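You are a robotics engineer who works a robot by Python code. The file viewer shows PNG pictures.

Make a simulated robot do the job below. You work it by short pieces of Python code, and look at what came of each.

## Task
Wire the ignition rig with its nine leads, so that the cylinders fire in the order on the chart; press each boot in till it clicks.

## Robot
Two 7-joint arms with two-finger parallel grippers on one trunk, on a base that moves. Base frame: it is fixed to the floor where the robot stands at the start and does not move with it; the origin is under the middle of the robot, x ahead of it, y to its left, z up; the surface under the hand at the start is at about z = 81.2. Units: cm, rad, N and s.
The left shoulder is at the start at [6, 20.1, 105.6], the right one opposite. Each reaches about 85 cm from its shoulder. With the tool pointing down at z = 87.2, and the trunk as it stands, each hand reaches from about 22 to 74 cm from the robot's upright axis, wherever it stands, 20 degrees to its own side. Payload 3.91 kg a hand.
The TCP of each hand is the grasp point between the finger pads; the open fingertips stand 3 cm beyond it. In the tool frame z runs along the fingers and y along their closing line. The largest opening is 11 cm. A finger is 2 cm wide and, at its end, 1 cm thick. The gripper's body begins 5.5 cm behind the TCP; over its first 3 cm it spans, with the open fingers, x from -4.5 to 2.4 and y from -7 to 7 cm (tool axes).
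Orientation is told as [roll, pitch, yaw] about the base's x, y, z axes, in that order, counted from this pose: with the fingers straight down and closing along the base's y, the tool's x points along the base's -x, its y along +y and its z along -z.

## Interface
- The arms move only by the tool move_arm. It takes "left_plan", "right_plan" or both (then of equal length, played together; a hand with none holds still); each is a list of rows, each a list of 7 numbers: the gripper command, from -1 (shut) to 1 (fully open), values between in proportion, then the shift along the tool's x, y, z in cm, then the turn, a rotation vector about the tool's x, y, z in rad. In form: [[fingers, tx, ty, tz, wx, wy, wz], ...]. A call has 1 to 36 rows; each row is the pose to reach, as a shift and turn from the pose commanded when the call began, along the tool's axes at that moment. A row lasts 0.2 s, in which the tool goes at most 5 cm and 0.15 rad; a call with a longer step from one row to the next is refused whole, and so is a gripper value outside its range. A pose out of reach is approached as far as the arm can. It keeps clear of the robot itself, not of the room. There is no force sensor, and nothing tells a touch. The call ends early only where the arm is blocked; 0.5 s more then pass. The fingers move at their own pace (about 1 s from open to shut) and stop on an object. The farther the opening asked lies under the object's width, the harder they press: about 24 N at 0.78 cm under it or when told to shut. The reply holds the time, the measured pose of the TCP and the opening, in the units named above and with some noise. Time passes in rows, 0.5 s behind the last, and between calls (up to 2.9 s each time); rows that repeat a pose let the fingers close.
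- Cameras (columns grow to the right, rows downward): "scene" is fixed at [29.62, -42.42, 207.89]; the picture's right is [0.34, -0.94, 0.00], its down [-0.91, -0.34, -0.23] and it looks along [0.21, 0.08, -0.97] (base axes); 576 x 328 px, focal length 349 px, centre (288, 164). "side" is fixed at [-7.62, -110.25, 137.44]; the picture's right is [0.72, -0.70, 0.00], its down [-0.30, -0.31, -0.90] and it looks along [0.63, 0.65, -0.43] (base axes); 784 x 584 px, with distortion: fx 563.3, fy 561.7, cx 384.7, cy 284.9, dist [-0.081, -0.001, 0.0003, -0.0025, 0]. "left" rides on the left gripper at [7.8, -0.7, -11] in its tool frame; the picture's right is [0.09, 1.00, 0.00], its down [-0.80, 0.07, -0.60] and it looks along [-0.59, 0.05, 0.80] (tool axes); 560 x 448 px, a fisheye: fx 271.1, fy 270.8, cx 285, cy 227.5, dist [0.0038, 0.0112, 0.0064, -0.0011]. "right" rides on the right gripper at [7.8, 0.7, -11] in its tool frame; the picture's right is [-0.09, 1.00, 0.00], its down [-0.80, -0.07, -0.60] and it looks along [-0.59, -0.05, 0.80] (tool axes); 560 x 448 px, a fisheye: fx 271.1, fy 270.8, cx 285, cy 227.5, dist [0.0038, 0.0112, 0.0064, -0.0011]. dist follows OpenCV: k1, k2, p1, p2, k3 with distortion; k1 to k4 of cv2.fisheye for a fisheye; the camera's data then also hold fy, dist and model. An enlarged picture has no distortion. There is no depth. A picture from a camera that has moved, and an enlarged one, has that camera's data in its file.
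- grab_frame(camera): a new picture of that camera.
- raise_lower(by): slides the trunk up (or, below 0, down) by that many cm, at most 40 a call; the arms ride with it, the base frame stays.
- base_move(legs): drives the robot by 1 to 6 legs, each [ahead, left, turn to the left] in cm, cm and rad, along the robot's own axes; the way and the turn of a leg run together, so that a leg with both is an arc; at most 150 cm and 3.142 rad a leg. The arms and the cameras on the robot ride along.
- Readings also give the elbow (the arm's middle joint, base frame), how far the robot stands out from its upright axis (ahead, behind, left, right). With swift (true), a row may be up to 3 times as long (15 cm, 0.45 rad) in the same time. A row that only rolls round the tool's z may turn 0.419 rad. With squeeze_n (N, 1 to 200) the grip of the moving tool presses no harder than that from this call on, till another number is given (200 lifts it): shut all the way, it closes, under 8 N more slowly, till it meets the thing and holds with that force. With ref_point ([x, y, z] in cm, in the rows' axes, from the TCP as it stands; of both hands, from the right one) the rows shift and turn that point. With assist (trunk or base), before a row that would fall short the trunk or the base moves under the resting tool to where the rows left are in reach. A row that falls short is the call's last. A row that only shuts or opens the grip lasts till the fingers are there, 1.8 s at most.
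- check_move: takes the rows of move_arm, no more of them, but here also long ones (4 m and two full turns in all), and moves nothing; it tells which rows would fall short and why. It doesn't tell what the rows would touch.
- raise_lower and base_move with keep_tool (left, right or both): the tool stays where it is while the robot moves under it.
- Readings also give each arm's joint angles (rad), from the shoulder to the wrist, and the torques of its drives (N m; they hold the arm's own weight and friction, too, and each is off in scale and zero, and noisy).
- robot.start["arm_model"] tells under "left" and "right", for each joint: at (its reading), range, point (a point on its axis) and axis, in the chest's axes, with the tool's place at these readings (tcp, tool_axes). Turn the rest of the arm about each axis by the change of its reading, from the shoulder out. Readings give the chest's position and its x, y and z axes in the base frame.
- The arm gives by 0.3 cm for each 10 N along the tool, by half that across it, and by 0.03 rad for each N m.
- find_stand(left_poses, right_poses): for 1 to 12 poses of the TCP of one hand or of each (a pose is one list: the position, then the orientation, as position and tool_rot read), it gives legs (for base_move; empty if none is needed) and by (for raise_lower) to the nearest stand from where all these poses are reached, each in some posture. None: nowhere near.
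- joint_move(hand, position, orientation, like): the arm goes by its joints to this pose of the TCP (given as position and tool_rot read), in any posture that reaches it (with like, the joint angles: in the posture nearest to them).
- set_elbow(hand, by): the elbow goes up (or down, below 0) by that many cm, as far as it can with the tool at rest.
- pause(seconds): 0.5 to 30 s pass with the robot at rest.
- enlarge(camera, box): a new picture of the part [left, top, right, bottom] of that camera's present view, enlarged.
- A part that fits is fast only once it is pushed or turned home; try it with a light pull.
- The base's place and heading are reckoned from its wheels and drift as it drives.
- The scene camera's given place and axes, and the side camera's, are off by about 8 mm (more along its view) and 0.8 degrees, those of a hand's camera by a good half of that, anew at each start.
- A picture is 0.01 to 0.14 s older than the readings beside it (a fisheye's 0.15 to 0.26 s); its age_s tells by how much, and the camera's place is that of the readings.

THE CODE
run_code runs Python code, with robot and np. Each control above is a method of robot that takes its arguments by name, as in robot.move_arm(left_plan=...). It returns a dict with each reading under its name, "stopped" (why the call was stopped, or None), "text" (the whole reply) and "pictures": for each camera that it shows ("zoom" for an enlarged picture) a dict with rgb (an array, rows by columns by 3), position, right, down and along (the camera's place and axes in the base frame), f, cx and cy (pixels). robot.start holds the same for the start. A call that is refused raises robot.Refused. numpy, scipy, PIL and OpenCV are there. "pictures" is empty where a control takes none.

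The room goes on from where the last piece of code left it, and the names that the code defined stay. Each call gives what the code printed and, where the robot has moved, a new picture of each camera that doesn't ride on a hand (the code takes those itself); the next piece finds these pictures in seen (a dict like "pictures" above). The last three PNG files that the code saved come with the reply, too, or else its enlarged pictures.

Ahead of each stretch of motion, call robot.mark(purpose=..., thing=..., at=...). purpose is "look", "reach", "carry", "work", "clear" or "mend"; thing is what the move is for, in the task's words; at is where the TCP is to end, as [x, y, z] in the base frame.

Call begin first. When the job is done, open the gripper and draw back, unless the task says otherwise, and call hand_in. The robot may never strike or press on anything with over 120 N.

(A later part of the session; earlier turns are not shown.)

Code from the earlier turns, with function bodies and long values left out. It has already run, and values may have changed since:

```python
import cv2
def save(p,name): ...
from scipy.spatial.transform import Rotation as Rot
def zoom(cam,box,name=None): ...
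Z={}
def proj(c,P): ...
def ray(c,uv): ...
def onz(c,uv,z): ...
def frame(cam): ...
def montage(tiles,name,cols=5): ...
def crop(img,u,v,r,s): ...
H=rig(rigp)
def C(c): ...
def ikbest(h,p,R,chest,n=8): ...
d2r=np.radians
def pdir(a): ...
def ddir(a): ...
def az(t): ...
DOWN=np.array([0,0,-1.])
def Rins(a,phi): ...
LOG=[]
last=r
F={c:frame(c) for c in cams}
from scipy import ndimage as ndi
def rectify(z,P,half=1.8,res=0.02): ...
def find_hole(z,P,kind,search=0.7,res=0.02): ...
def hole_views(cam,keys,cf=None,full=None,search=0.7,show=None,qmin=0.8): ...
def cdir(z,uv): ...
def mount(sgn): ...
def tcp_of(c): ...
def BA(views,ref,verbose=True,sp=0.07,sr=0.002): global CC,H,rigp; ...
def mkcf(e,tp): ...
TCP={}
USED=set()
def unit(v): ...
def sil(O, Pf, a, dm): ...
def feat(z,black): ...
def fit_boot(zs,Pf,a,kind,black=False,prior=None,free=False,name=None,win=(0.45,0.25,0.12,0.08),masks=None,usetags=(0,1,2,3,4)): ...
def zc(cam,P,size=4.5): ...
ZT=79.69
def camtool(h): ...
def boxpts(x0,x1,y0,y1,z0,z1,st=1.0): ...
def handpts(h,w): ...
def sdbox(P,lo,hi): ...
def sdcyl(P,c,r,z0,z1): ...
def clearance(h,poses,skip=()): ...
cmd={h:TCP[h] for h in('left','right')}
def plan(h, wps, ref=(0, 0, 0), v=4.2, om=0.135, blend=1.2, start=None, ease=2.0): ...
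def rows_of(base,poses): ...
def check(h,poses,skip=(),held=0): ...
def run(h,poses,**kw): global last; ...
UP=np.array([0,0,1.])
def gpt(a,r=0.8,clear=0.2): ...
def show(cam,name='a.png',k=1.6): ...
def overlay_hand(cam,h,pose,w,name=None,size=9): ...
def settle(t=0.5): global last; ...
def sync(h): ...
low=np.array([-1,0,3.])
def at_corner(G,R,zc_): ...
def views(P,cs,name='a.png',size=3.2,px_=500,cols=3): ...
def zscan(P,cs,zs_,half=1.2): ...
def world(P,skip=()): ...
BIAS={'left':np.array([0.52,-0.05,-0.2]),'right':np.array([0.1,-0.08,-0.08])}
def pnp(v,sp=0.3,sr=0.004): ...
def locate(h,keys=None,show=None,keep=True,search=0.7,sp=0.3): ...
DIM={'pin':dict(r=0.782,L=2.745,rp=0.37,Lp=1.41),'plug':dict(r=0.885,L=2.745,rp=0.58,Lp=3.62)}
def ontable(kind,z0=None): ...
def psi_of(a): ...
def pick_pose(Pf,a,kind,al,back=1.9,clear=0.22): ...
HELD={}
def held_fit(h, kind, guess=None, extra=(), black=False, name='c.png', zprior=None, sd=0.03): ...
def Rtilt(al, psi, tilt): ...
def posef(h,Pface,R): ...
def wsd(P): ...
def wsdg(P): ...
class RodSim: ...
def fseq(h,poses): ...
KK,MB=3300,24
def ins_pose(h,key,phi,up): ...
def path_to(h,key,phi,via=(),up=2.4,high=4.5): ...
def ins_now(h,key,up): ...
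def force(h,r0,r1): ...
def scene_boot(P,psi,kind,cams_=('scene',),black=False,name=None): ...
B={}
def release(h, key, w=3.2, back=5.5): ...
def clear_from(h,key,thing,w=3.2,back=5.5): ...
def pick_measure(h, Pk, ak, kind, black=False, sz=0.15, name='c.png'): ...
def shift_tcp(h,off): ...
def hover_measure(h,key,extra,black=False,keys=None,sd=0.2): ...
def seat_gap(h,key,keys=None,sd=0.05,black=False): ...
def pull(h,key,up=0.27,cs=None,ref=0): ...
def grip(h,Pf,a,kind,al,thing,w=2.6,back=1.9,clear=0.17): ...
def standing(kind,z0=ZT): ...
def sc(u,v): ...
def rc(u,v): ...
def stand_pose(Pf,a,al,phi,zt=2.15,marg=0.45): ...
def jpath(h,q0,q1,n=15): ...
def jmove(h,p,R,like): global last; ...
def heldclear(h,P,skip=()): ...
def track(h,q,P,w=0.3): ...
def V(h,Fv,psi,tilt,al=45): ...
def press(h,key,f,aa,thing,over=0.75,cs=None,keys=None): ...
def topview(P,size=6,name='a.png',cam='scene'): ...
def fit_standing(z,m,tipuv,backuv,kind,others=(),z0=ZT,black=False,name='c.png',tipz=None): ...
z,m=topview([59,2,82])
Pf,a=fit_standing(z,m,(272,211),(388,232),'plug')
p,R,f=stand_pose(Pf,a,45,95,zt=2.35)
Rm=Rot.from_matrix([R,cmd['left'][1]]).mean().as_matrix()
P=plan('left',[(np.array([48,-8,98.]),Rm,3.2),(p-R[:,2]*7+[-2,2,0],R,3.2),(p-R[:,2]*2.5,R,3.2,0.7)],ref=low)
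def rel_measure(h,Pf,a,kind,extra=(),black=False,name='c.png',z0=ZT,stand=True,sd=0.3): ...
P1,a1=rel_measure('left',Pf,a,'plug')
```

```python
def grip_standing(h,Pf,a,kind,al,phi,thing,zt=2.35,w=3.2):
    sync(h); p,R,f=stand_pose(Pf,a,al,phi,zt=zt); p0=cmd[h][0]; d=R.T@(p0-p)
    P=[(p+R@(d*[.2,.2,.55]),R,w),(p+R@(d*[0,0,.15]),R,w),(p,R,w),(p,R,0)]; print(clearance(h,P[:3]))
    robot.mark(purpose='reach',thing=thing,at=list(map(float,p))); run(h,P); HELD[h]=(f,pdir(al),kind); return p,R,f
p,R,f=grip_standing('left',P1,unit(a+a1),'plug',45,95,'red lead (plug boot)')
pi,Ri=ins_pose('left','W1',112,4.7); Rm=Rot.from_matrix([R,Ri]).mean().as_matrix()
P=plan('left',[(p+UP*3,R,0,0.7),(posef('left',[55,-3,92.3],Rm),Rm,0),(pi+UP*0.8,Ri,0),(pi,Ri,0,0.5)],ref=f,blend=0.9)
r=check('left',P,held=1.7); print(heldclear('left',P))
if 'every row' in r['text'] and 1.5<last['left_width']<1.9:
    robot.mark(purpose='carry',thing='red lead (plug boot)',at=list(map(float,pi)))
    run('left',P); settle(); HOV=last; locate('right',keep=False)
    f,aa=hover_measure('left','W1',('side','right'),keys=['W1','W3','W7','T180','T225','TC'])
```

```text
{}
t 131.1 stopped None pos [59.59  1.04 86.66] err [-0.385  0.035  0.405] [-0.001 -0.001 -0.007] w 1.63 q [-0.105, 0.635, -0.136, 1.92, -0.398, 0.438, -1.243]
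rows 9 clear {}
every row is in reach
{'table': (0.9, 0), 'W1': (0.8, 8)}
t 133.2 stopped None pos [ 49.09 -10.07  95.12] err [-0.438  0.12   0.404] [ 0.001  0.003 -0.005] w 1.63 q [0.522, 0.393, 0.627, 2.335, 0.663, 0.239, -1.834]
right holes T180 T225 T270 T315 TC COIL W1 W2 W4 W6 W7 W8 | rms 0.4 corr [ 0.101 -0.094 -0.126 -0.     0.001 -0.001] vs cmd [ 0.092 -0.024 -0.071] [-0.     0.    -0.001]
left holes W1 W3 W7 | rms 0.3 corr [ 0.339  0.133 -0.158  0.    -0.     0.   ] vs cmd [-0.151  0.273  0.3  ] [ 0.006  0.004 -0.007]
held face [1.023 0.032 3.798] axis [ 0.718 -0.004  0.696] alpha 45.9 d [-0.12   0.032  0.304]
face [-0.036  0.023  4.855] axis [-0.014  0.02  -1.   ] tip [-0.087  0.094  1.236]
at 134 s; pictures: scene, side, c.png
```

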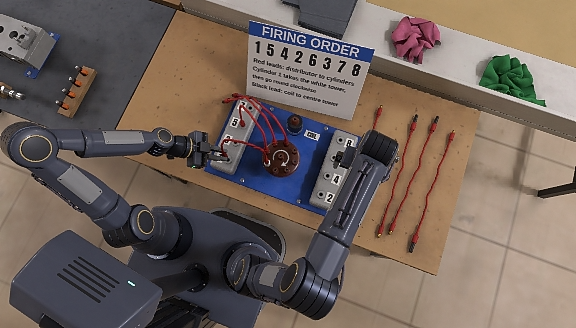

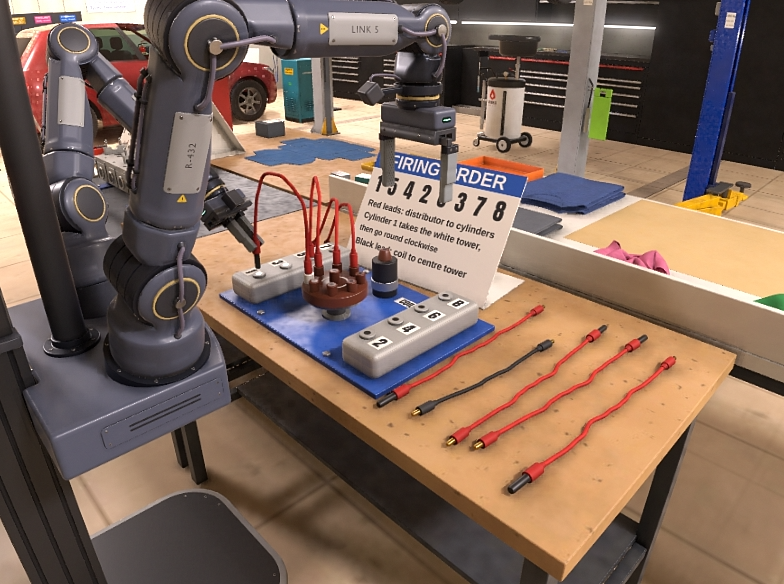

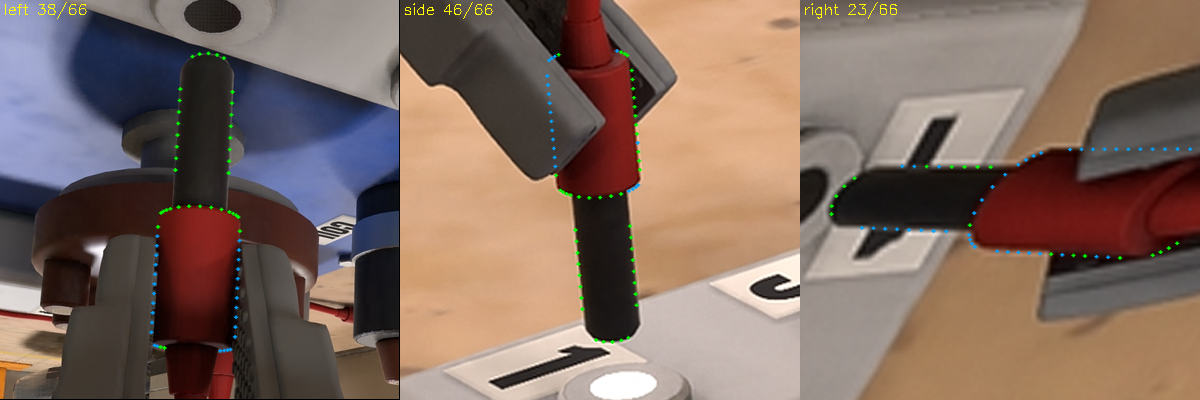

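```python
d=press('left','W1',f,aa,'red lead (plug boot)',keys=['W3','W7'])
if d[2]<0.2: pull('left','W1')
```

```text
t 136.2 stopped None pos [ 49.12 -10.    90.32] err [-0.245 -0.127  0.955] [-0.019 -0.009 -0.002] w 1.64 q [0.712, 0.67, 0.747, 2.351, 0.621, 0.031, -2.005]
left holes W3 | rms 0.0 corr [ 0.312  0.106 -0.153 -0.     0.    -0.   ] vs cmd [ 0.059 -0.045  0.638] [-0.016 -0.007 -0.002]
  face rel. seat [ 0.078 -0.102 -0.075] force [ 2.135 -4.084 19.046]
t 137.0 stopped None pos [ 49.17 -10.1   90.35] err [-0.195 -0.227 -0.035] [-0.003  0.     0.001] w 1.65 q [0.675, 0.642, 0.724, 2.353, 0.632, 0.037, -1.984]
left holes W3 W7 | rms 0.1 corr [ 0.309  0.078 -0.214 -0.    -0.001 -0.001] vs cmd [ 0.147 -0.207 -0.373] [-0.    -0.002  0.002]
  face rel. seat [ 0.156 -0.207 -0.101] force [  3.393  -2.521 -10.924]
at 137 s; pictures: scene, side, a.png, b.png
```

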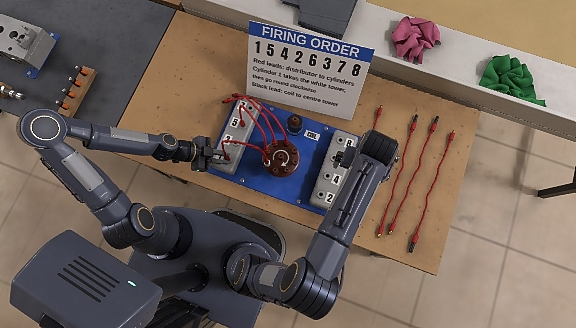

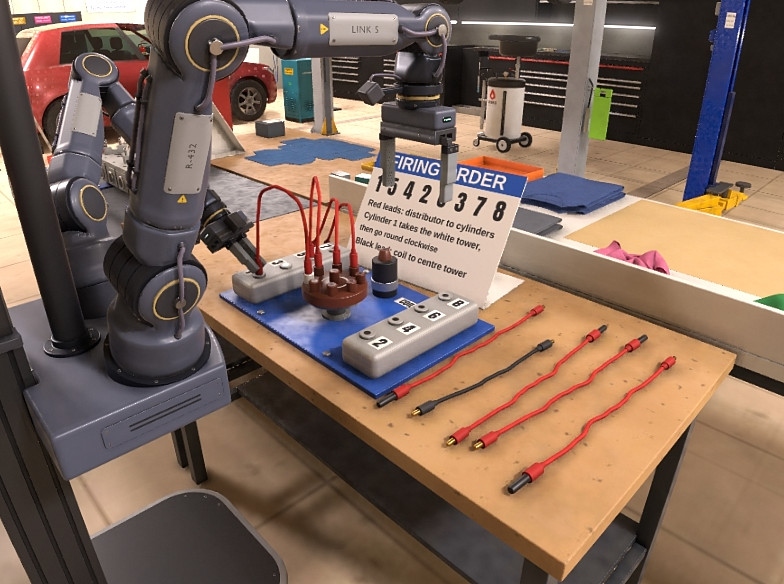

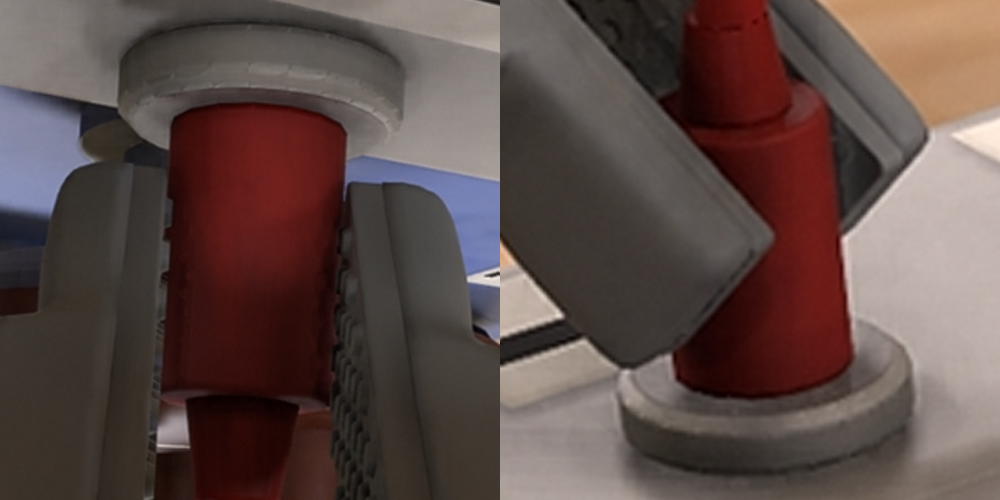

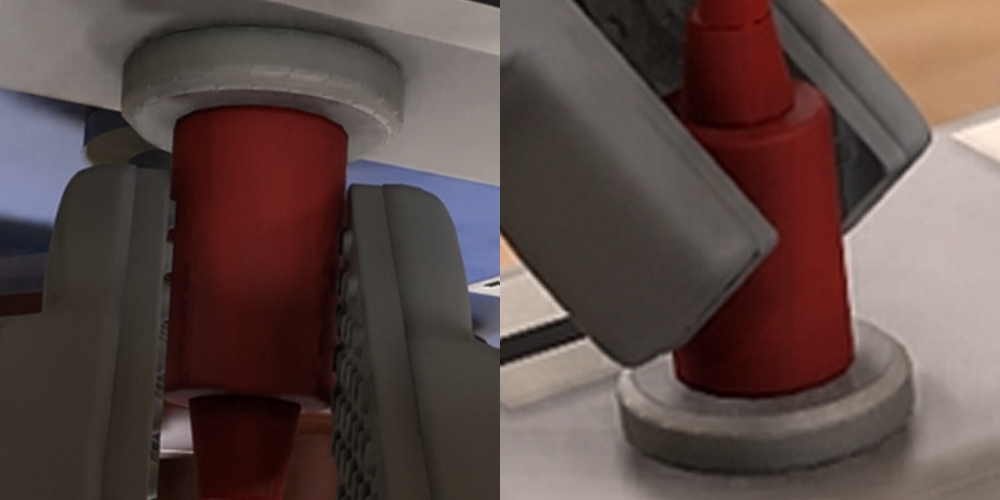

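```python
USED.add('W1'); F['scene']=frame('scene'); F['side']=frame('side'); tl=[]
for k,P,ps,kind in[('Kn',(46.2,-62.9),176,'pin'),('Kf',(79.2,-66.5),-6,'pin'),('R1f',(90.4,-57.7),0.5,'pin'),('R1n',(46.1,-57.15),180,'plug'),('R2n',(44.75,-71),180,'pin'),('R2f',(89.2,-71.6),0.4,'plug'),('R3n',(47.1,-74.4),176,'pin'),('R3f',(91.3,-78.8),-4.6,'plug'),('R4n',(45.9,-83.1),176,'plug'),('R4f',(90.2,-86.3),-2,'pin')]:
    Pf,a,t=scene_boot(P,ps,kind,cams_=('side','right') if k in('Kn','R1n') else ('side','scene'),black=k[0]=='K'); B[k]=(Pf,a,kind); tl+=[cv2.resize(x,(260,260)) for x in t]; print(k,Pf,'%.1f'%psi_of(a))
montage(tl,'c.png',6)
LK=np.linalg.norm(B['Kn'][0]-B['Kf'][0])-7.8; print(LK,[np.linalg.norm(B['R%dn'%i][0]-B['R%df'%i][0])-7.8 for i in(1,2,3,4)])
for key in('TC','COIL'):
    for mb in(12,20):
        s_=RodSim(H[key]+UP*25,DOWN,az(-90),Lc=LK+0.3,free='pin',k=KK,mb=mb,n=10)
        for _ in range(8): s_.step(H[key]+UP*25,DOWN)
        print(key,mb,'free hang rel. socket',s_.X[-2]-H[key]-UP*25,s_.boot()[1:], 'top',s_.X[:,2].max()-25)
```

```text
Kn [ 46.145 -62.707  80.458] 173.7
Kf [ 79.123 -66.447  80.491] -6.3
R1f [ 90.343 -57.568  80.488] -0.5
R1n [ 46.127 -57.166  80.589] 179.3
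R2n [ 44.75  -70.982  80.498] 180.0
R2f [ 88.988 -71.352  80.604] -0.5
R3n [ 47.064 -74.391  80.498] 174.7
R3f [ 91.095 -78.713  80.592] -5.6
R4n [ 45.924 -83.067  80.6  ] 176.1
R4f [ 90.048 -86.1    80.5  ] -3.7
25.38948464470315 [np.float64(36.4172109594874), np.float64(36.440000691914925), np.float64(36.44271629329834), np.float64(36.427895264152426)]
TC 12 free hang rel. socket [  0.    -23.925   2.494] (-90, 36) top 101.35935261494413
TC 20 free hang rel. socket [  0.    -20.873  -4.365] (-90, 57) top 99.94797830755874
COIL 12 free hang rel. socket [  0.    -23.925   2.494] (-90, 36) top 101.96358358014099
COIL 20 free hang rel. socket [  0.    -20.873  -4.365] (-90, 57) top 100.5522092727572
at 137 s; pictures: c.png
```

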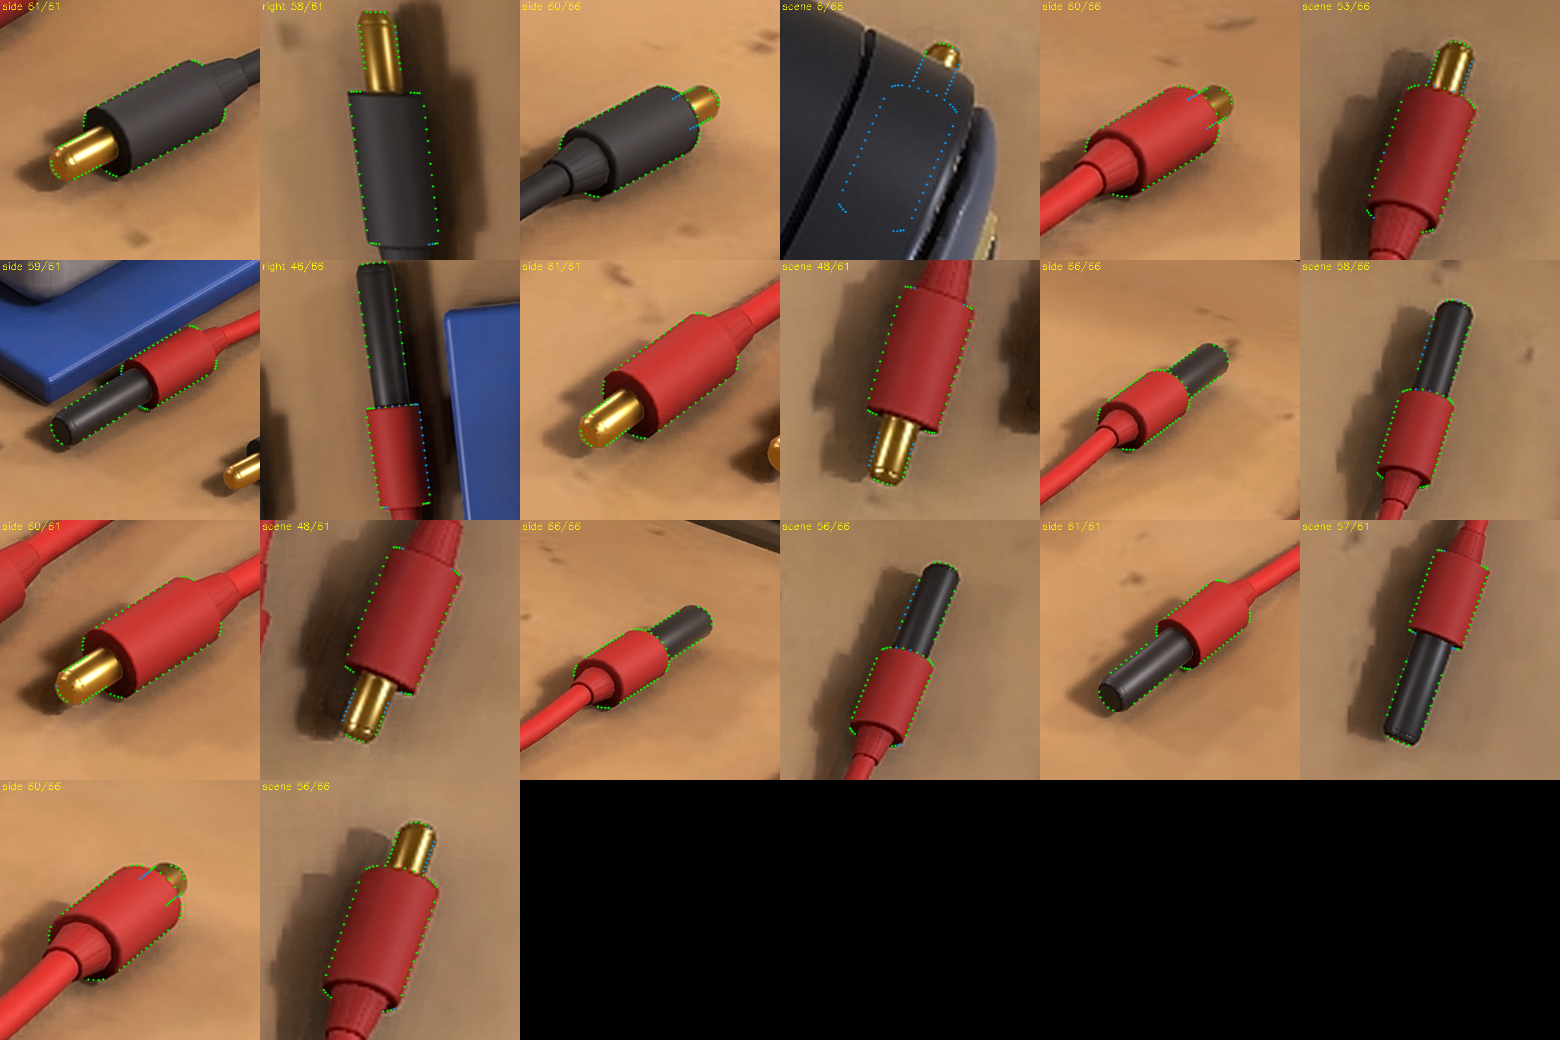

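```python
h='left'; rel,bk=release(h,'W1',3.2,7); Rk=Rins(45,115)
P=rel+plan(h,[bk,(np.array([45.5,0,111.]),Rk,3.2)],start=rel[-1]); r=check(h,P,skip=('W1',))
robot.mark(purpose='clear',thing='red lead (plug boot)',at=[45.5,0,111.]); run(h,P)
```

```text
rows 10 clear {('finger', 'bank'): (1.15, 1), ('finger', 'W1'): (0.62, 0)}
every row is in reach
t 139.9 stopped None pos [ 45.05  -0.08 111.2 ] err [-0.45 -0.08  0.2 ] [-0.01  -0.006  0.002] w 3.21 q [0.918, -0.344, 0.583, 2.171, 0.717, 1.175, -1.796]
at 140 s; pictures: scene, side
```

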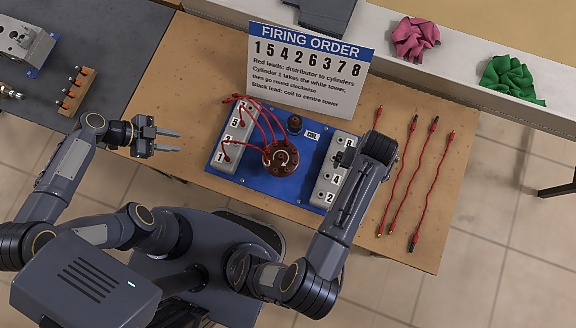

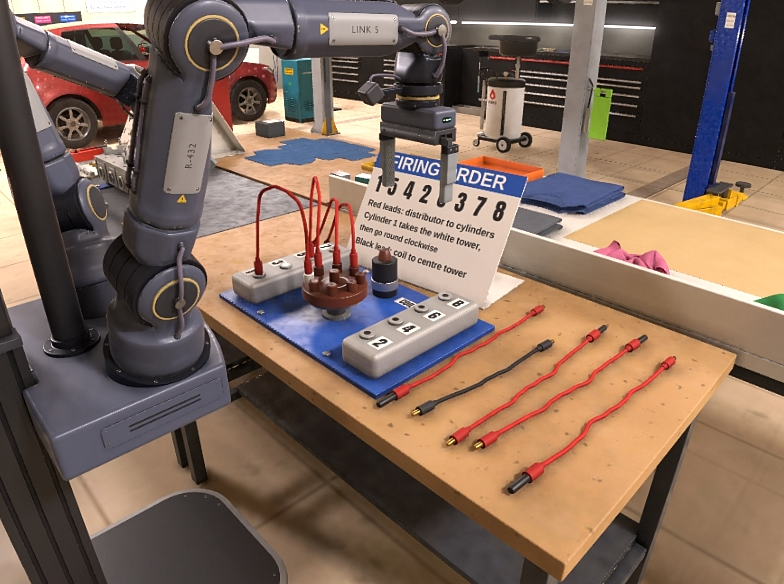

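```python
fS=np.array([1.14,0,3.5])
def ins_p(key,phi,up=0,al=45): R=Rins(al,phi); return H[key]+UP*up-R@fS,R
def tilt_axis(psi,t): return az(psi)*np.cos(d2r(t))+DOWN*np.sin(d2r(t))
tests=[('right','R4f',pick_pose(*B['R4f'][:2],'pin',45)),('right','R1f',pick_pose(*B['R1f'][:2],'pin',45)),('right','R3n',pick_pose(*B['R3n'][:2],'pin',45)),('right','COIL-70',ins_p('COIL',-70,3)),('right','COIL-90',ins_p('COIL',-90,3)),('right','T315',ins_p('T315',-70,3)),('right','TC',ins_p('TC',205)),('right','T180',ins_p('T180',185)),('right','W8',ins_p('W8',-80,5)),
('left','T0plug',stand_pose(np.array([75,-2.5,82.9]),tilt_axis(70,55),45,75)[:2]),('left','T45plug',stand_pose(*B['T45'][:2],45,84)[:2]),('left','T270plug',stand_pose(np.array([56,-61,82.8]),tilt_axis(-90,50),45,-90)[:2]),('left','T270plug120',stand_pose(np.array([56,-61,82.8]),tilt_axis(-90,50),45,-120)[:2]),
('left','W4 200',ins_p('W4',200)),('left','W4 240',ins_p('W4',240)),('left','W2 220',ins_p('W2',220)),('left','W2 250',ins_p('W2',250)),('left','W3',ins_p('W3',90)),('left','W7',ins_p('W7',95,5))]
for h,n,(p,R) in tests:
    print(h,n,[('FAIL ' if b[0] else '')+'%.2f'%abs(b[1]) for b in[ikbest(h,p,R,np.array([12.5,y,105.6]),5) for y in(-33,-37,-41)]])
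```

```text
right R4f ['0.43', '0.55', '0.52']
right R1f ['0.91', '0.89', '0.86']
right R3n ['0.53', '0.55', '0.58']
right COIL-70 ['0.66', '0.67', '0.68']
right COIL-90 ['1.07', '1.05', '1.01']
right T315 ['0.95', '0.99', '1.03']
right TC ['0.45', '0.54', '0.64']
right T180 ['0.42', '0.53', '0.65']
right W8 ['0.69', '0.75', '0.81']
left T0plug ['0.87', '0.82', '0.73']
left T45plug ['0.91', '0.86', '0.80']
left T270plug ['0.51', '0.62', '0.70']
left T270plug120 ['0.64', '0.72', '0.80']
left W4 200 ['0.85', '0.89', '0.81']
left W4 240 ['0.60', '0.68', '0.76']
left W2 220 ['0.79', '0.79', '0.75']
left W2 250 ['0.53', '0.64', '0.71']
left W3 ['0.93', '0.89', '0.84']
left W7 ['0.83', '0.74', '0.64']
at 140 s; pictures: none, as the robot has not moved
```

```python
robot.mark(purpose='reach',thing='black lead',at=[54.4,-73.5,115.8])
r=robot.base_move(legs=[[0,-20.5,0]],keep_tool='left'); last=r; LOG.append(r); print(r['text']); STAND=2
settle(); locate('right',search=1.0); locate('left',search=1.0); sync('left'); sync('right'); CH=np.array(last['chest position'])
show('left','a.png'); show('right','b.png')
```

```text
time: 144.6
left_position: [44.89, -0.07, 111.15]
left_tool_rot: [0.002, -0.797, -1.133]
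left_width: 3.21
left_joint angles: [1.051, -0.019, 0.213, 1.728, 0.497, 1.517, -2.079]
left_joint torques: [-3.18, -5.93, 1.83, -3.73, 0.61, 0.4, -0.04]
left_elbow: [17.47, -6.53, 137.67]
right_position: [54.35, -73.51, 115.76]
right_tool_rot: [0.001, 0.001, 0.001]
right_width: 11.02
right_joint angles: [-0.031, 0.152, -0.162, 1.395, -0.321, 1.552, -0.131]
right_joint torques: [-2.85, -12.24, 2.92, -5.78, -0.01, -0.01, -0.05]
right_elbow: [23.22, -69.39, 136.97]
trunk travel left (down, up): [-49.9, 9.1]
robot x, y, heading: [12.27, -37.95, 0.002]
stands out: [46.7, 28.7, 57.6, 42.5]
chest position: [12.33, -38.1, 105.44]
chest axes: [[1.0, 0.0005, -0.0011], [-0.0005, 1.0, -0.0002], [0.0011, 0.0002, 1.0]]
right holes T180 T225 T270 T315 TC COIL W2 W4 W6 W7 W8 | rms 0.5 corr [ 0.113 -0.311 -0.18   0.     0.001 -0.   ] vs cmd [  0.068 -20.468  -0.089] [0.    0.002 0.001]
left holes T180 T225 T315 TC COIL W2 W3 W4 W6 W7 | rms 0.4 corr [ 0.508  0.126 -0.219  0.     0.001 -0.002] vs cmd [-0.07   0.159 -0.084] [-0.007 -0.005  0.002]
at 145 s; pictures: scene, side, a.png, b.png
```

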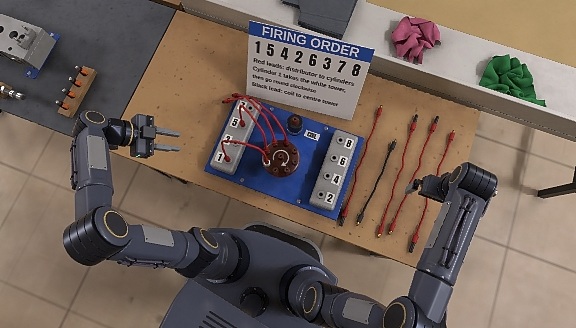

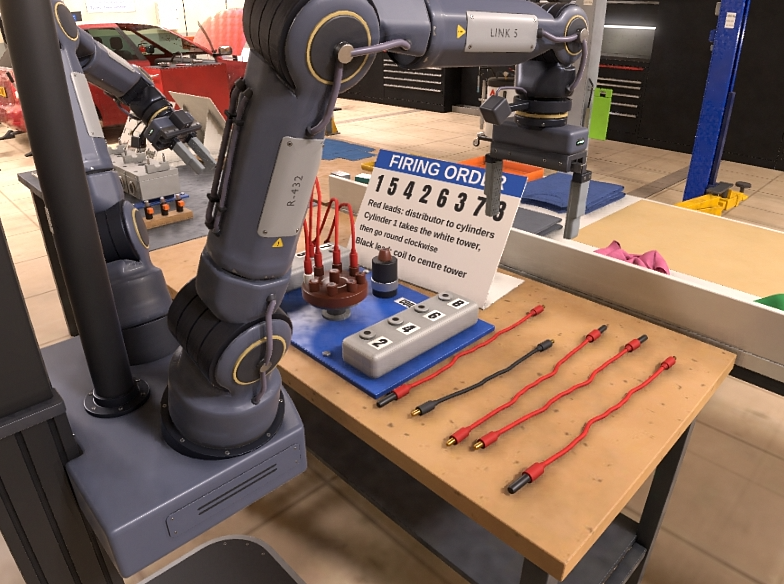

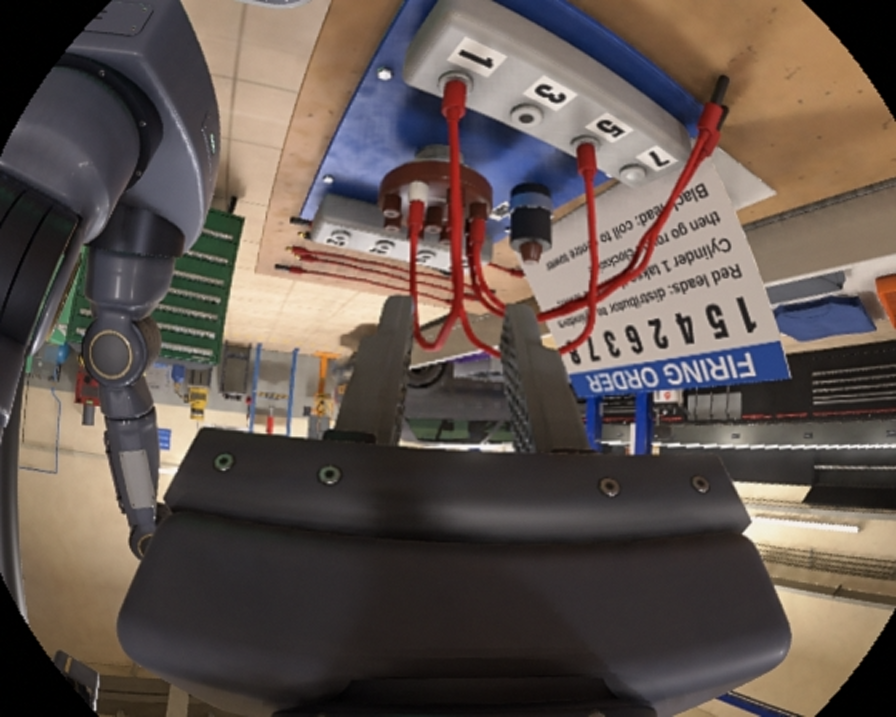

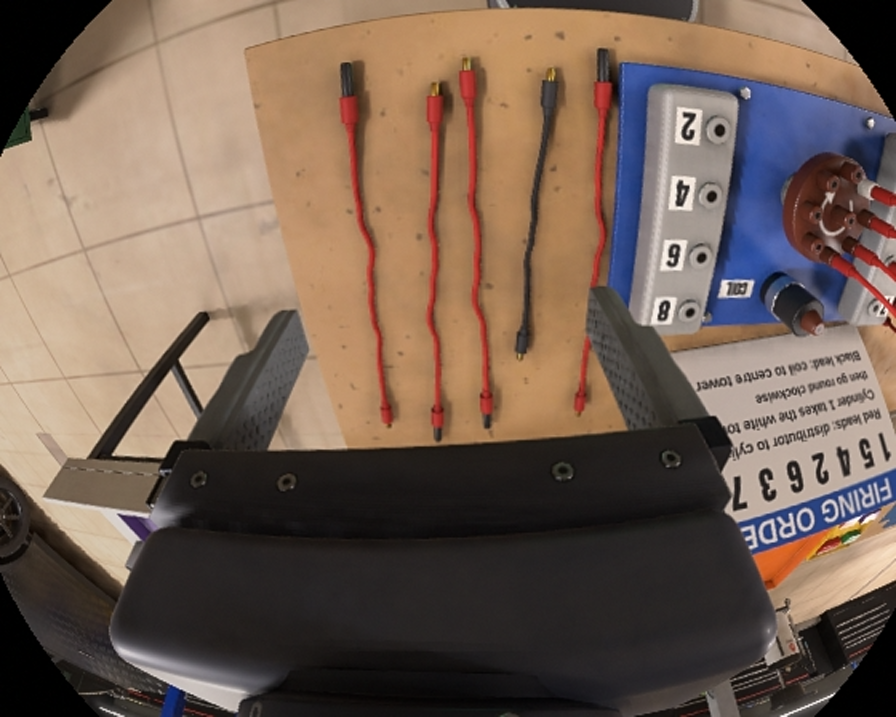

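```python
h='right'; Pf,a,_=B['Kn']; Pf[2]=ZT+0.8; pp,Rp=pick_pose(Pf,a,'pin',45)
P=plan(h,[(pp+UP*8+[1,0,0],Rp,3.2),(pp+UP*2.4,Rp,3.2,0.7)],ref=low); r=check(h,P)
robot.mark(purpose='reach',thing='black lead',at=list(map(float,pp))); run(h,P); settle()
P1,a1,P2=pick_measure(h,Pf,a,'pin',black=True)
ims=[overlay_hand('side',h,TCP[h],last[h+'_width'],size=4),overlay_hand('scene',h,TCP[h],last[h+'_width'],size=4),overlay_hand(h,h,TCP[h],last[h+'_width'],size=4)]
montage([crop(ims[0],392,330,170,1.64),crop(ims[1],288,180,100,2.8),ims[2]],'a.png')
```

```text
rows 11 clear {}
every row is in reach
t 147.8 stopped None pos [ 49.3  -63.19  85.4 ] err [-0.139 -0.118  0.27 ] [-0.003 -0.005  0.004] w 3.19 q [0.051, 0.901, -0.185, 1.564, -0.19, 1.422, 0.129]
right holes W2 | rms 0.0 corr [ 0.434 -0.164 -0.034  0.     0.    -0.001] vs cmd [ 0.267 -0.295  0.248] [-0.002 -0.004  0.004]
on table [ 46.211 -62.845  80.782] 173.6 by size [ 46.214 -62.845  80.786] known [ 46.145 -62.707  80.49 ]
at 148 s; pictures: scene, side, c.png, a.png
```

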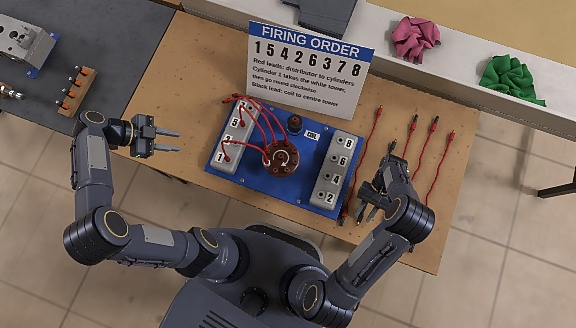

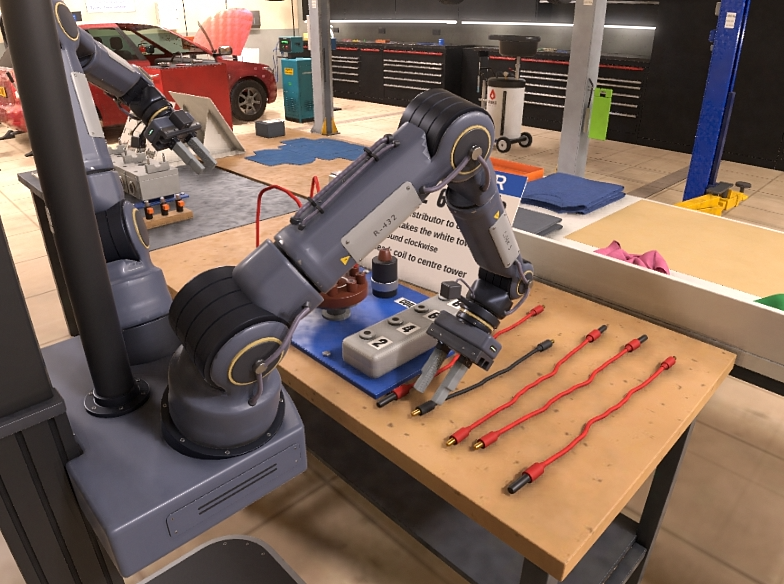

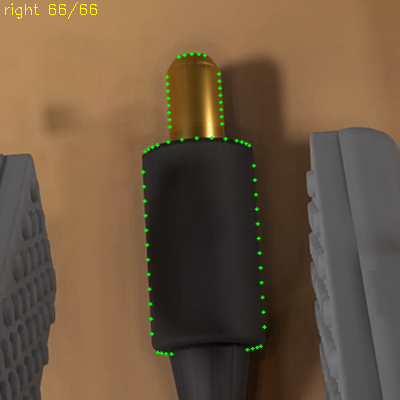

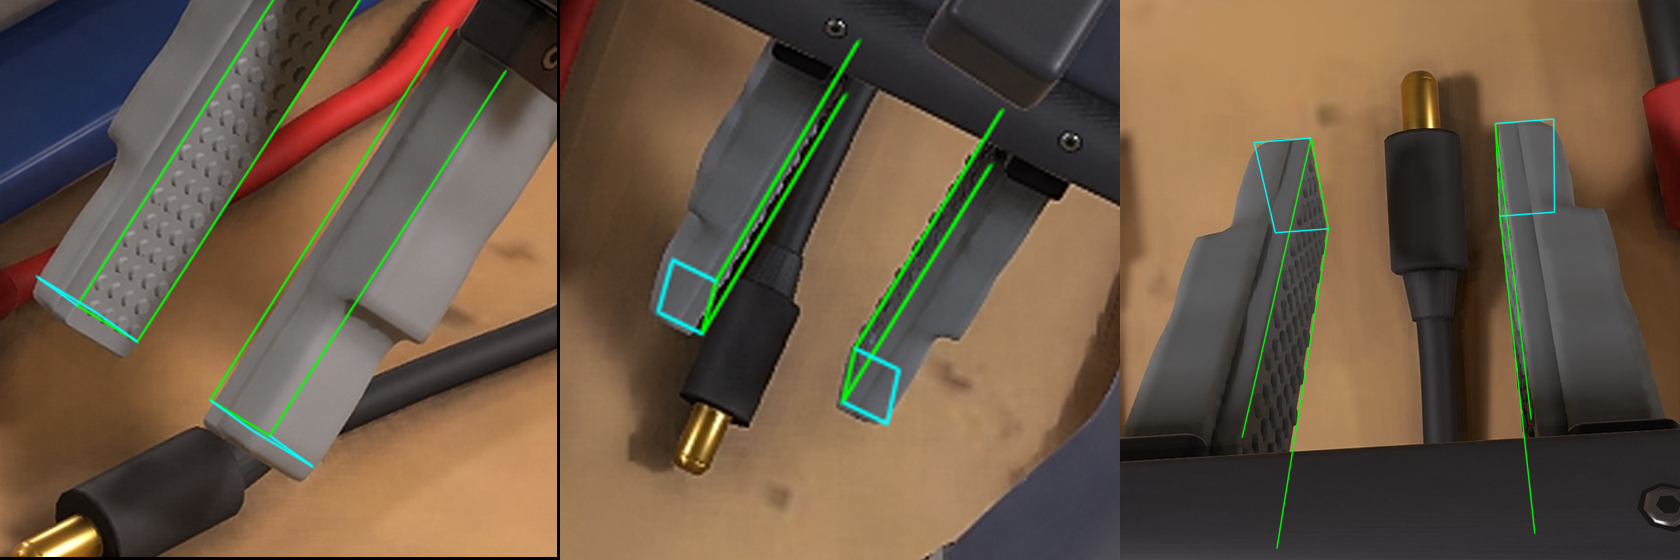

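```python
shift_tcp(h,Pf-P2); Pf0,a0=Pf.copy(),a1.copy()
# centre line of the black lead from the earlier top view
im=F['scene']['rgb']; z=C(Z['c_right']); Pn,Pfar=B['Kn'][0]-B['Kn'][1]*3.9,B['Kf'][0]-B['Kf'][1]*3.9; u=unit(Pfar-Pn); n=np.cross(UP,u); ss=np.linspace(0,np.linalg.norm(Pfar-Pn),14); offs=[]
g_=ndi.gaussian_filter(z['rgb'][...,0].astype(float),0.8)
for s_ in ss:
    t=np.arange(-1.5,1.5,0.03); X=Pn+u*s_+np.outer(t,n); X[:,2]=ZT+0.4; uv=proj(z,X); v=ndi.gaussian_filter1d(ndi.map_coordinates(g_,[uv[:,1],uv[:,0]],order=1),5); offs.append(t[v.argmin()])
print(np.round(offs,2))
grip(h,Pf,a1,'pin',45,'black lead')
```

```text
[ 0.36  0.24  0.15 -0.12 -0.24 -0.36 -0.06 -0.15 -0.3  -0.27  0.03  0.15  0.24  0.24]
{('finger', 'table'): (0.15, 2)}
t 150.1 stopped None pos [ 49.26 -62.75  82.83] err [-0.179  0.324  0.16 ] [-0.001  0.001 -0.003] w 1.45 q [0.068, 0.962, -0.183, 1.548, -0.183, 1.382, 0.133]
at 150 s; pictures: scene, side
```

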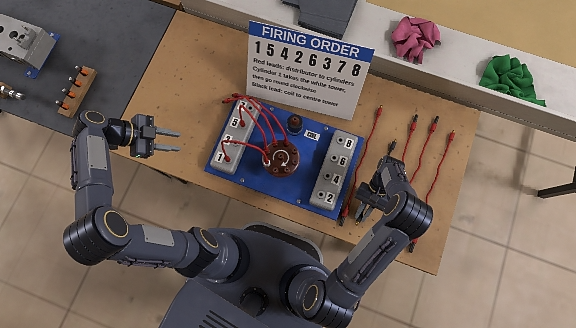

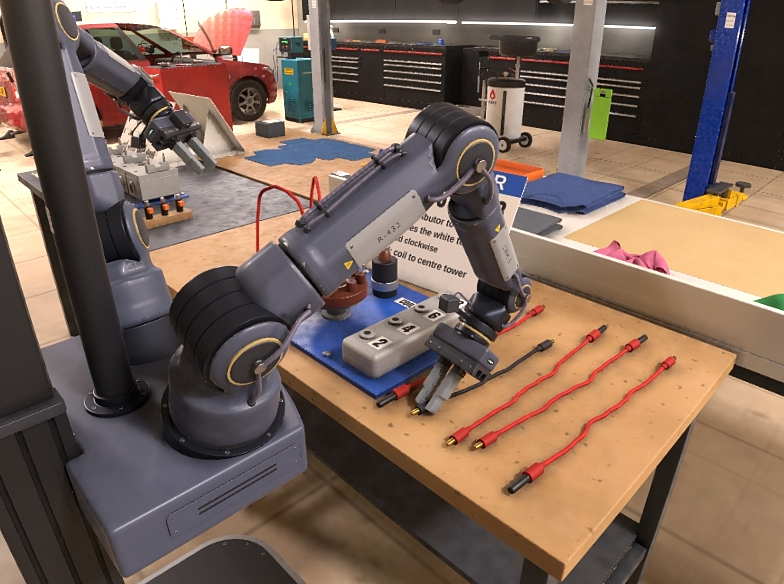

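```python
pp,Rp=cmd[h]
P=plan(h,[(pp+UP*4,Rp,0),V(h,[52,-60,93],180,50),V(h,[55,-48,96],192,82)],ref=HELD[h][0]); r=check(h,P,held=1.5); print(heldclear(h,P))
robot.mark(purpose='carry',thing='black lead',at=list(map(float,ins_pose(h,'TC',205,2.4)[0])))
if 'every row' in r['text']:
    run(h,P); settle(1.0); save(zoom('scene',[250,90,420,230]),'a.png'); save(zoom('side',[290,170,530,370]),'b.png'); show('right','c.png')
```

```text
rows 14 clear {('finger', 'table'): (1.24, 0)}
every row is in reach
{}
t 153.3 stopped None pos [ 52.94 -48.09  99.68] err [-0.4    0.263  0.095] [ 0.003  0.006 -0.001] w 1.45 q [-0.665, 0.216, -0.251, 2.318, -1.328, 0.354, 1.333]
at 156 s; pictures: scene, side, a.png, b.png, c.png
```

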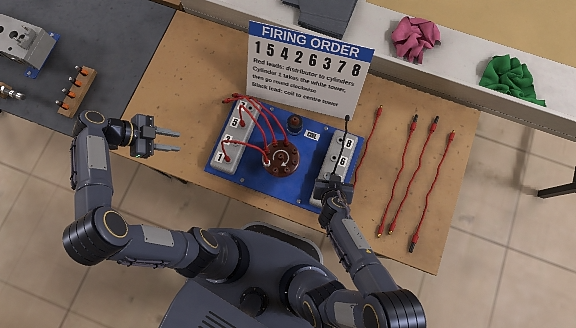

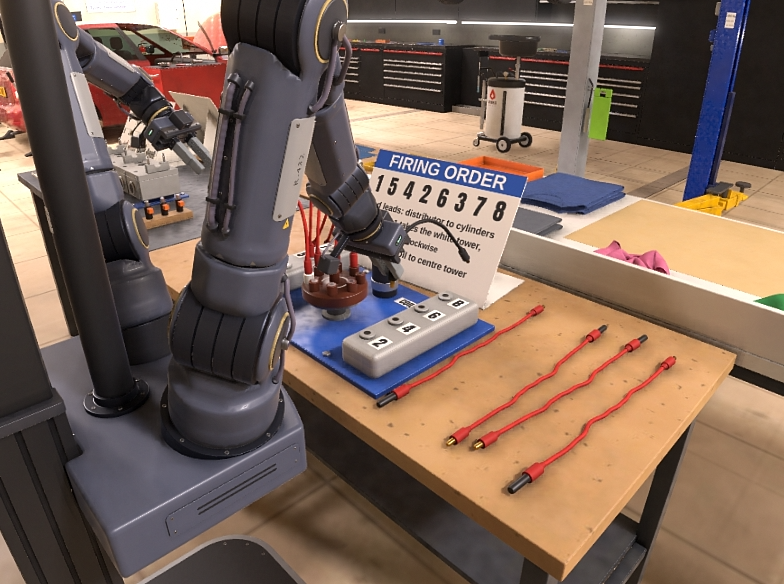

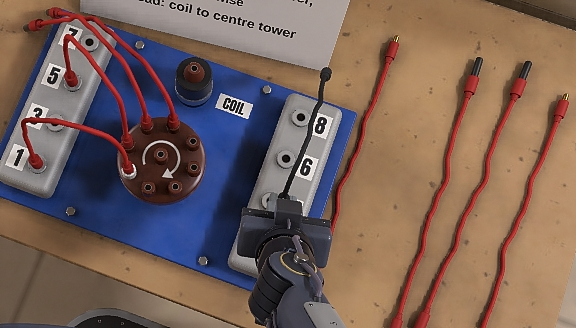

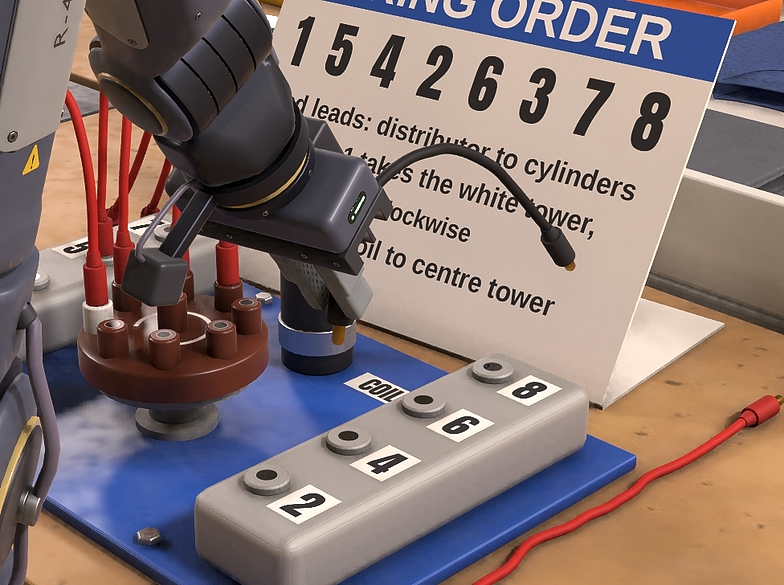

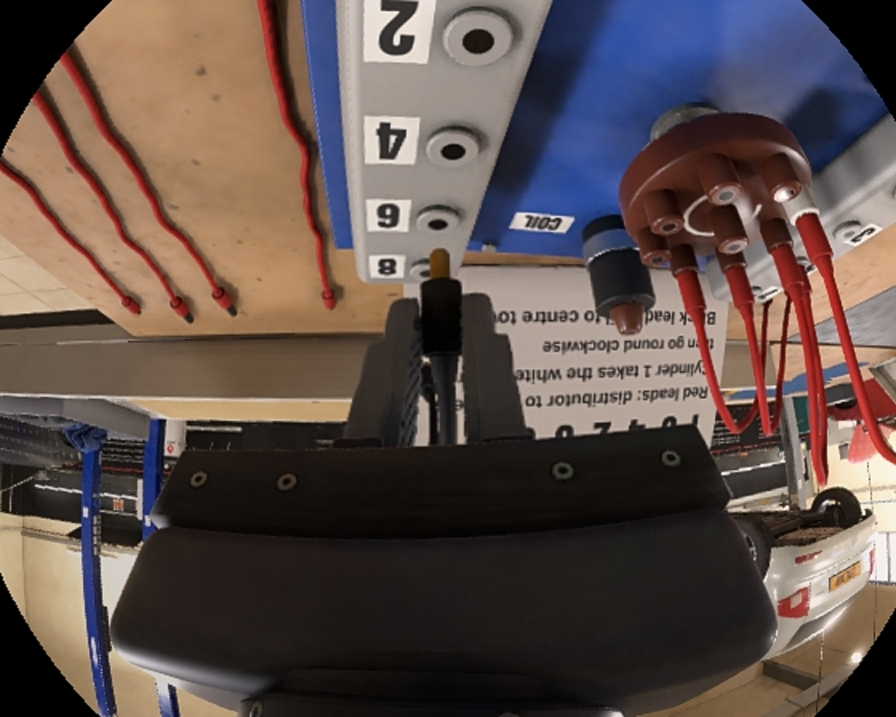

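```python
locate(h); sync(h); pi,Ri=ins_pose(h,'TC',188,2.4)
P=plan(h,[V(h,[56,-38,95.2],182,90),(pi+UP*1.0,Ri,0,0.8),(pi,Ri,0,0.5)],ref=HELD[h][0]); r=check(h,P,held=1.5); print(heldclear(h,P))
run(h,P); settle(1.0); HOV=last
save(zoom('scene',[230,90,390,210]),'a.png'); locate('left',keep=False)
f,aa=hover_measure(h,'TC',('left',),black=True); views(H['TC']+UP*2.5,['side','scene'],size=4,name='b.png')
```

```text
right holes T180 T225 T270 T315 TC COIL W2 W3 W4 W6 | rms 0.5 corr [ 0.141 -0.188 -0.272 -0.003 -0.    -0.001] vs cmd [-0.263  0.01   0.028] [-0.005  0.    -0.002]
rows 8 clear {}
every row is in reach
{'TC': (0.92, 7)}
t 158.6 stopped None pos [ 54.84 -29.54  96.79] err [0.027 0.057 0.159] [ 0.004 -0.002 -0.006] w 1.45 q [-0.963, 0.738, -0.103, 2.014, -1.623, 0.637, 2.115]
left holes T180 T225 T315 TC COIL W2 W3 W4 W7 | rms 0.4 corr [ 0.442  0.094 -0.192 -0.001  0.    -0.002] vs cmd [-0.031  0.106 -0.01 ] [-0.    -0.001  0.   ]
right holes TC T180 T225 T270 T315 W3 | rms 0.5 corr [ 0.268 -0.238 -0.234 -0.004 -0.    -0.002] vs cmd [ 0.244 -0.189 -0.069] [ 0.002  0.001 -0.005]
held face [0.832 0.012 4.125] axis [0.718 0.014 0.696] alpha 45.9 d [0.03  0.012 0.24 ]
face [ 0.392 -0.162  2.141] axis [-0.009  0.015 -1.   ] tip [ 0.379 -0.14   0.731]
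at 160 s; pictures: scene, side, a.png, c.png, b.png
```

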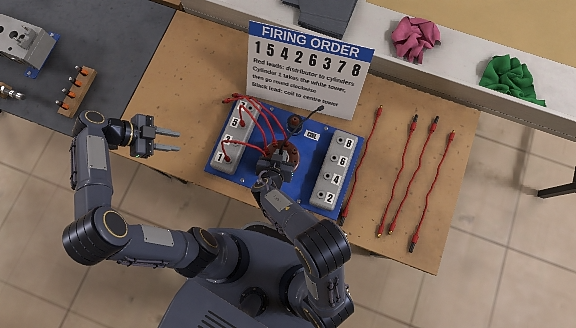

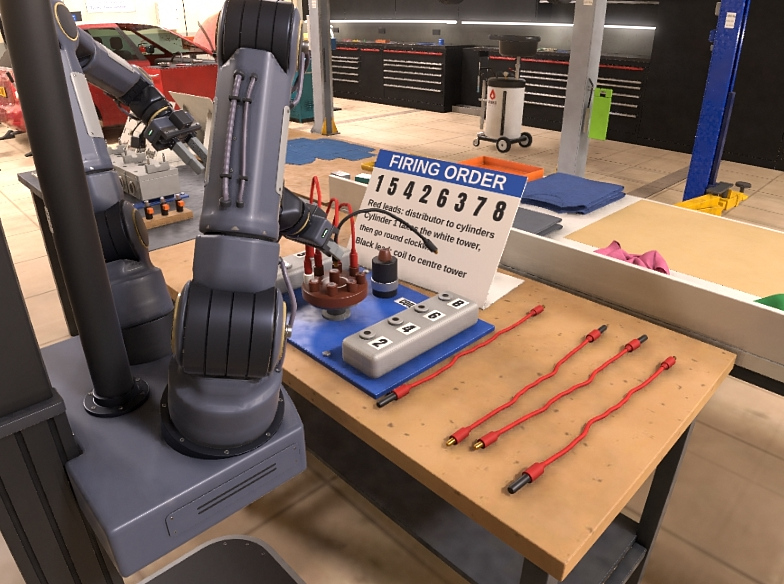

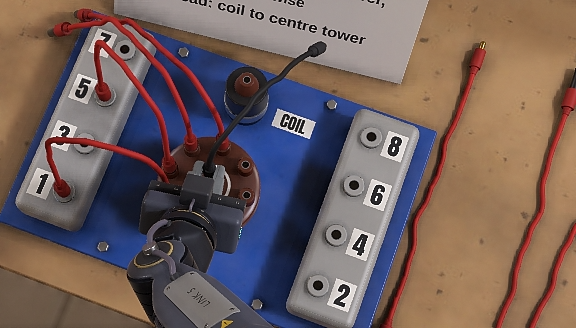

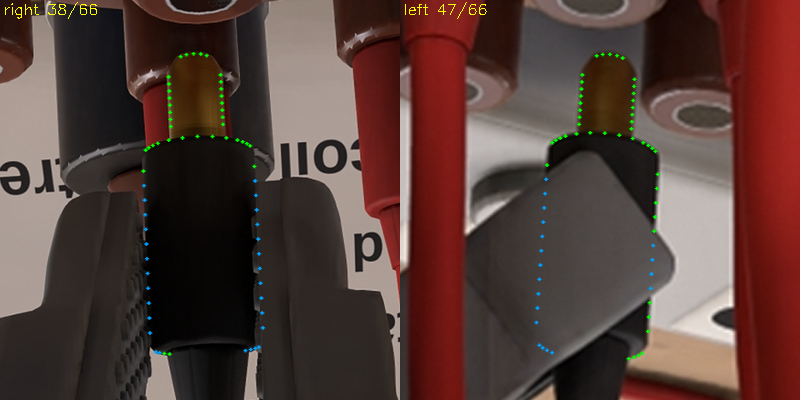

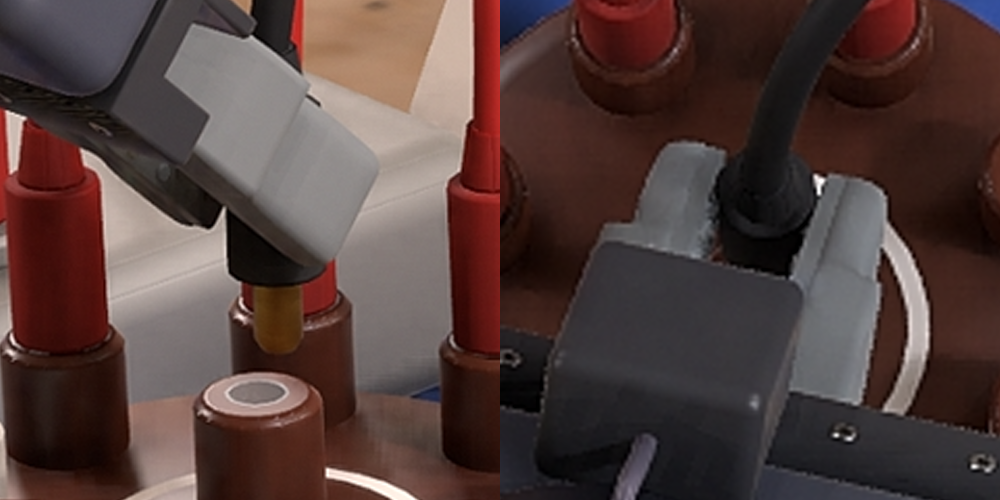

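```python
d=press(h,'TC',f,aa,'black lead',cs=[h,'side','left'])
if d[2]<0.15: pull(h,'TC',cs=[h,'side','left'])
```

```text
t 162.3 stopped None pos [ 54.45 -29.32  94.56] err [-0.185  0.25   0.904] [ 0.    -0.013 -0.003] w 1.45 q [-0.998, 0.812, -0.129, 2.018, -1.695, 0.651, 2.229]
right holes T180 T225 T270 T315 | rms 0.3 corr [ 0.238 -0.146 -0.359 -0.003  0.    -0.001] vs cmd [-0.024  0.056  0.712] [-0.005 -0.008 -0.006]
  face rel. seat [ 0.006  0.022 -0.02 ] force [-4.985 -8.239 21.738]
t 164.5 stopped None pos [ 54.57 -29.4   94.66] err [-0.065  0.17  -0.016] [-0.005  0.01  -0.001] w 1.45 q [-0.99, 0.799, -0.126, 2.012, -1.653, 0.637, 2.176]
right holes T180 T225 T270 T315 | rms 0.4 corr [ 0.172 -0.199 -0.227 -0.006  0.001 -0.001] vs cmd [ 0.08   0.062 -0.244] [-0.01   0.015 -0.004]
  face rel. seat [ 0.028  0.02  -0.012] force [ -0.053  -1.416 -10.436]
at 165 s; pictures: scene, side, a.png, b.png
```

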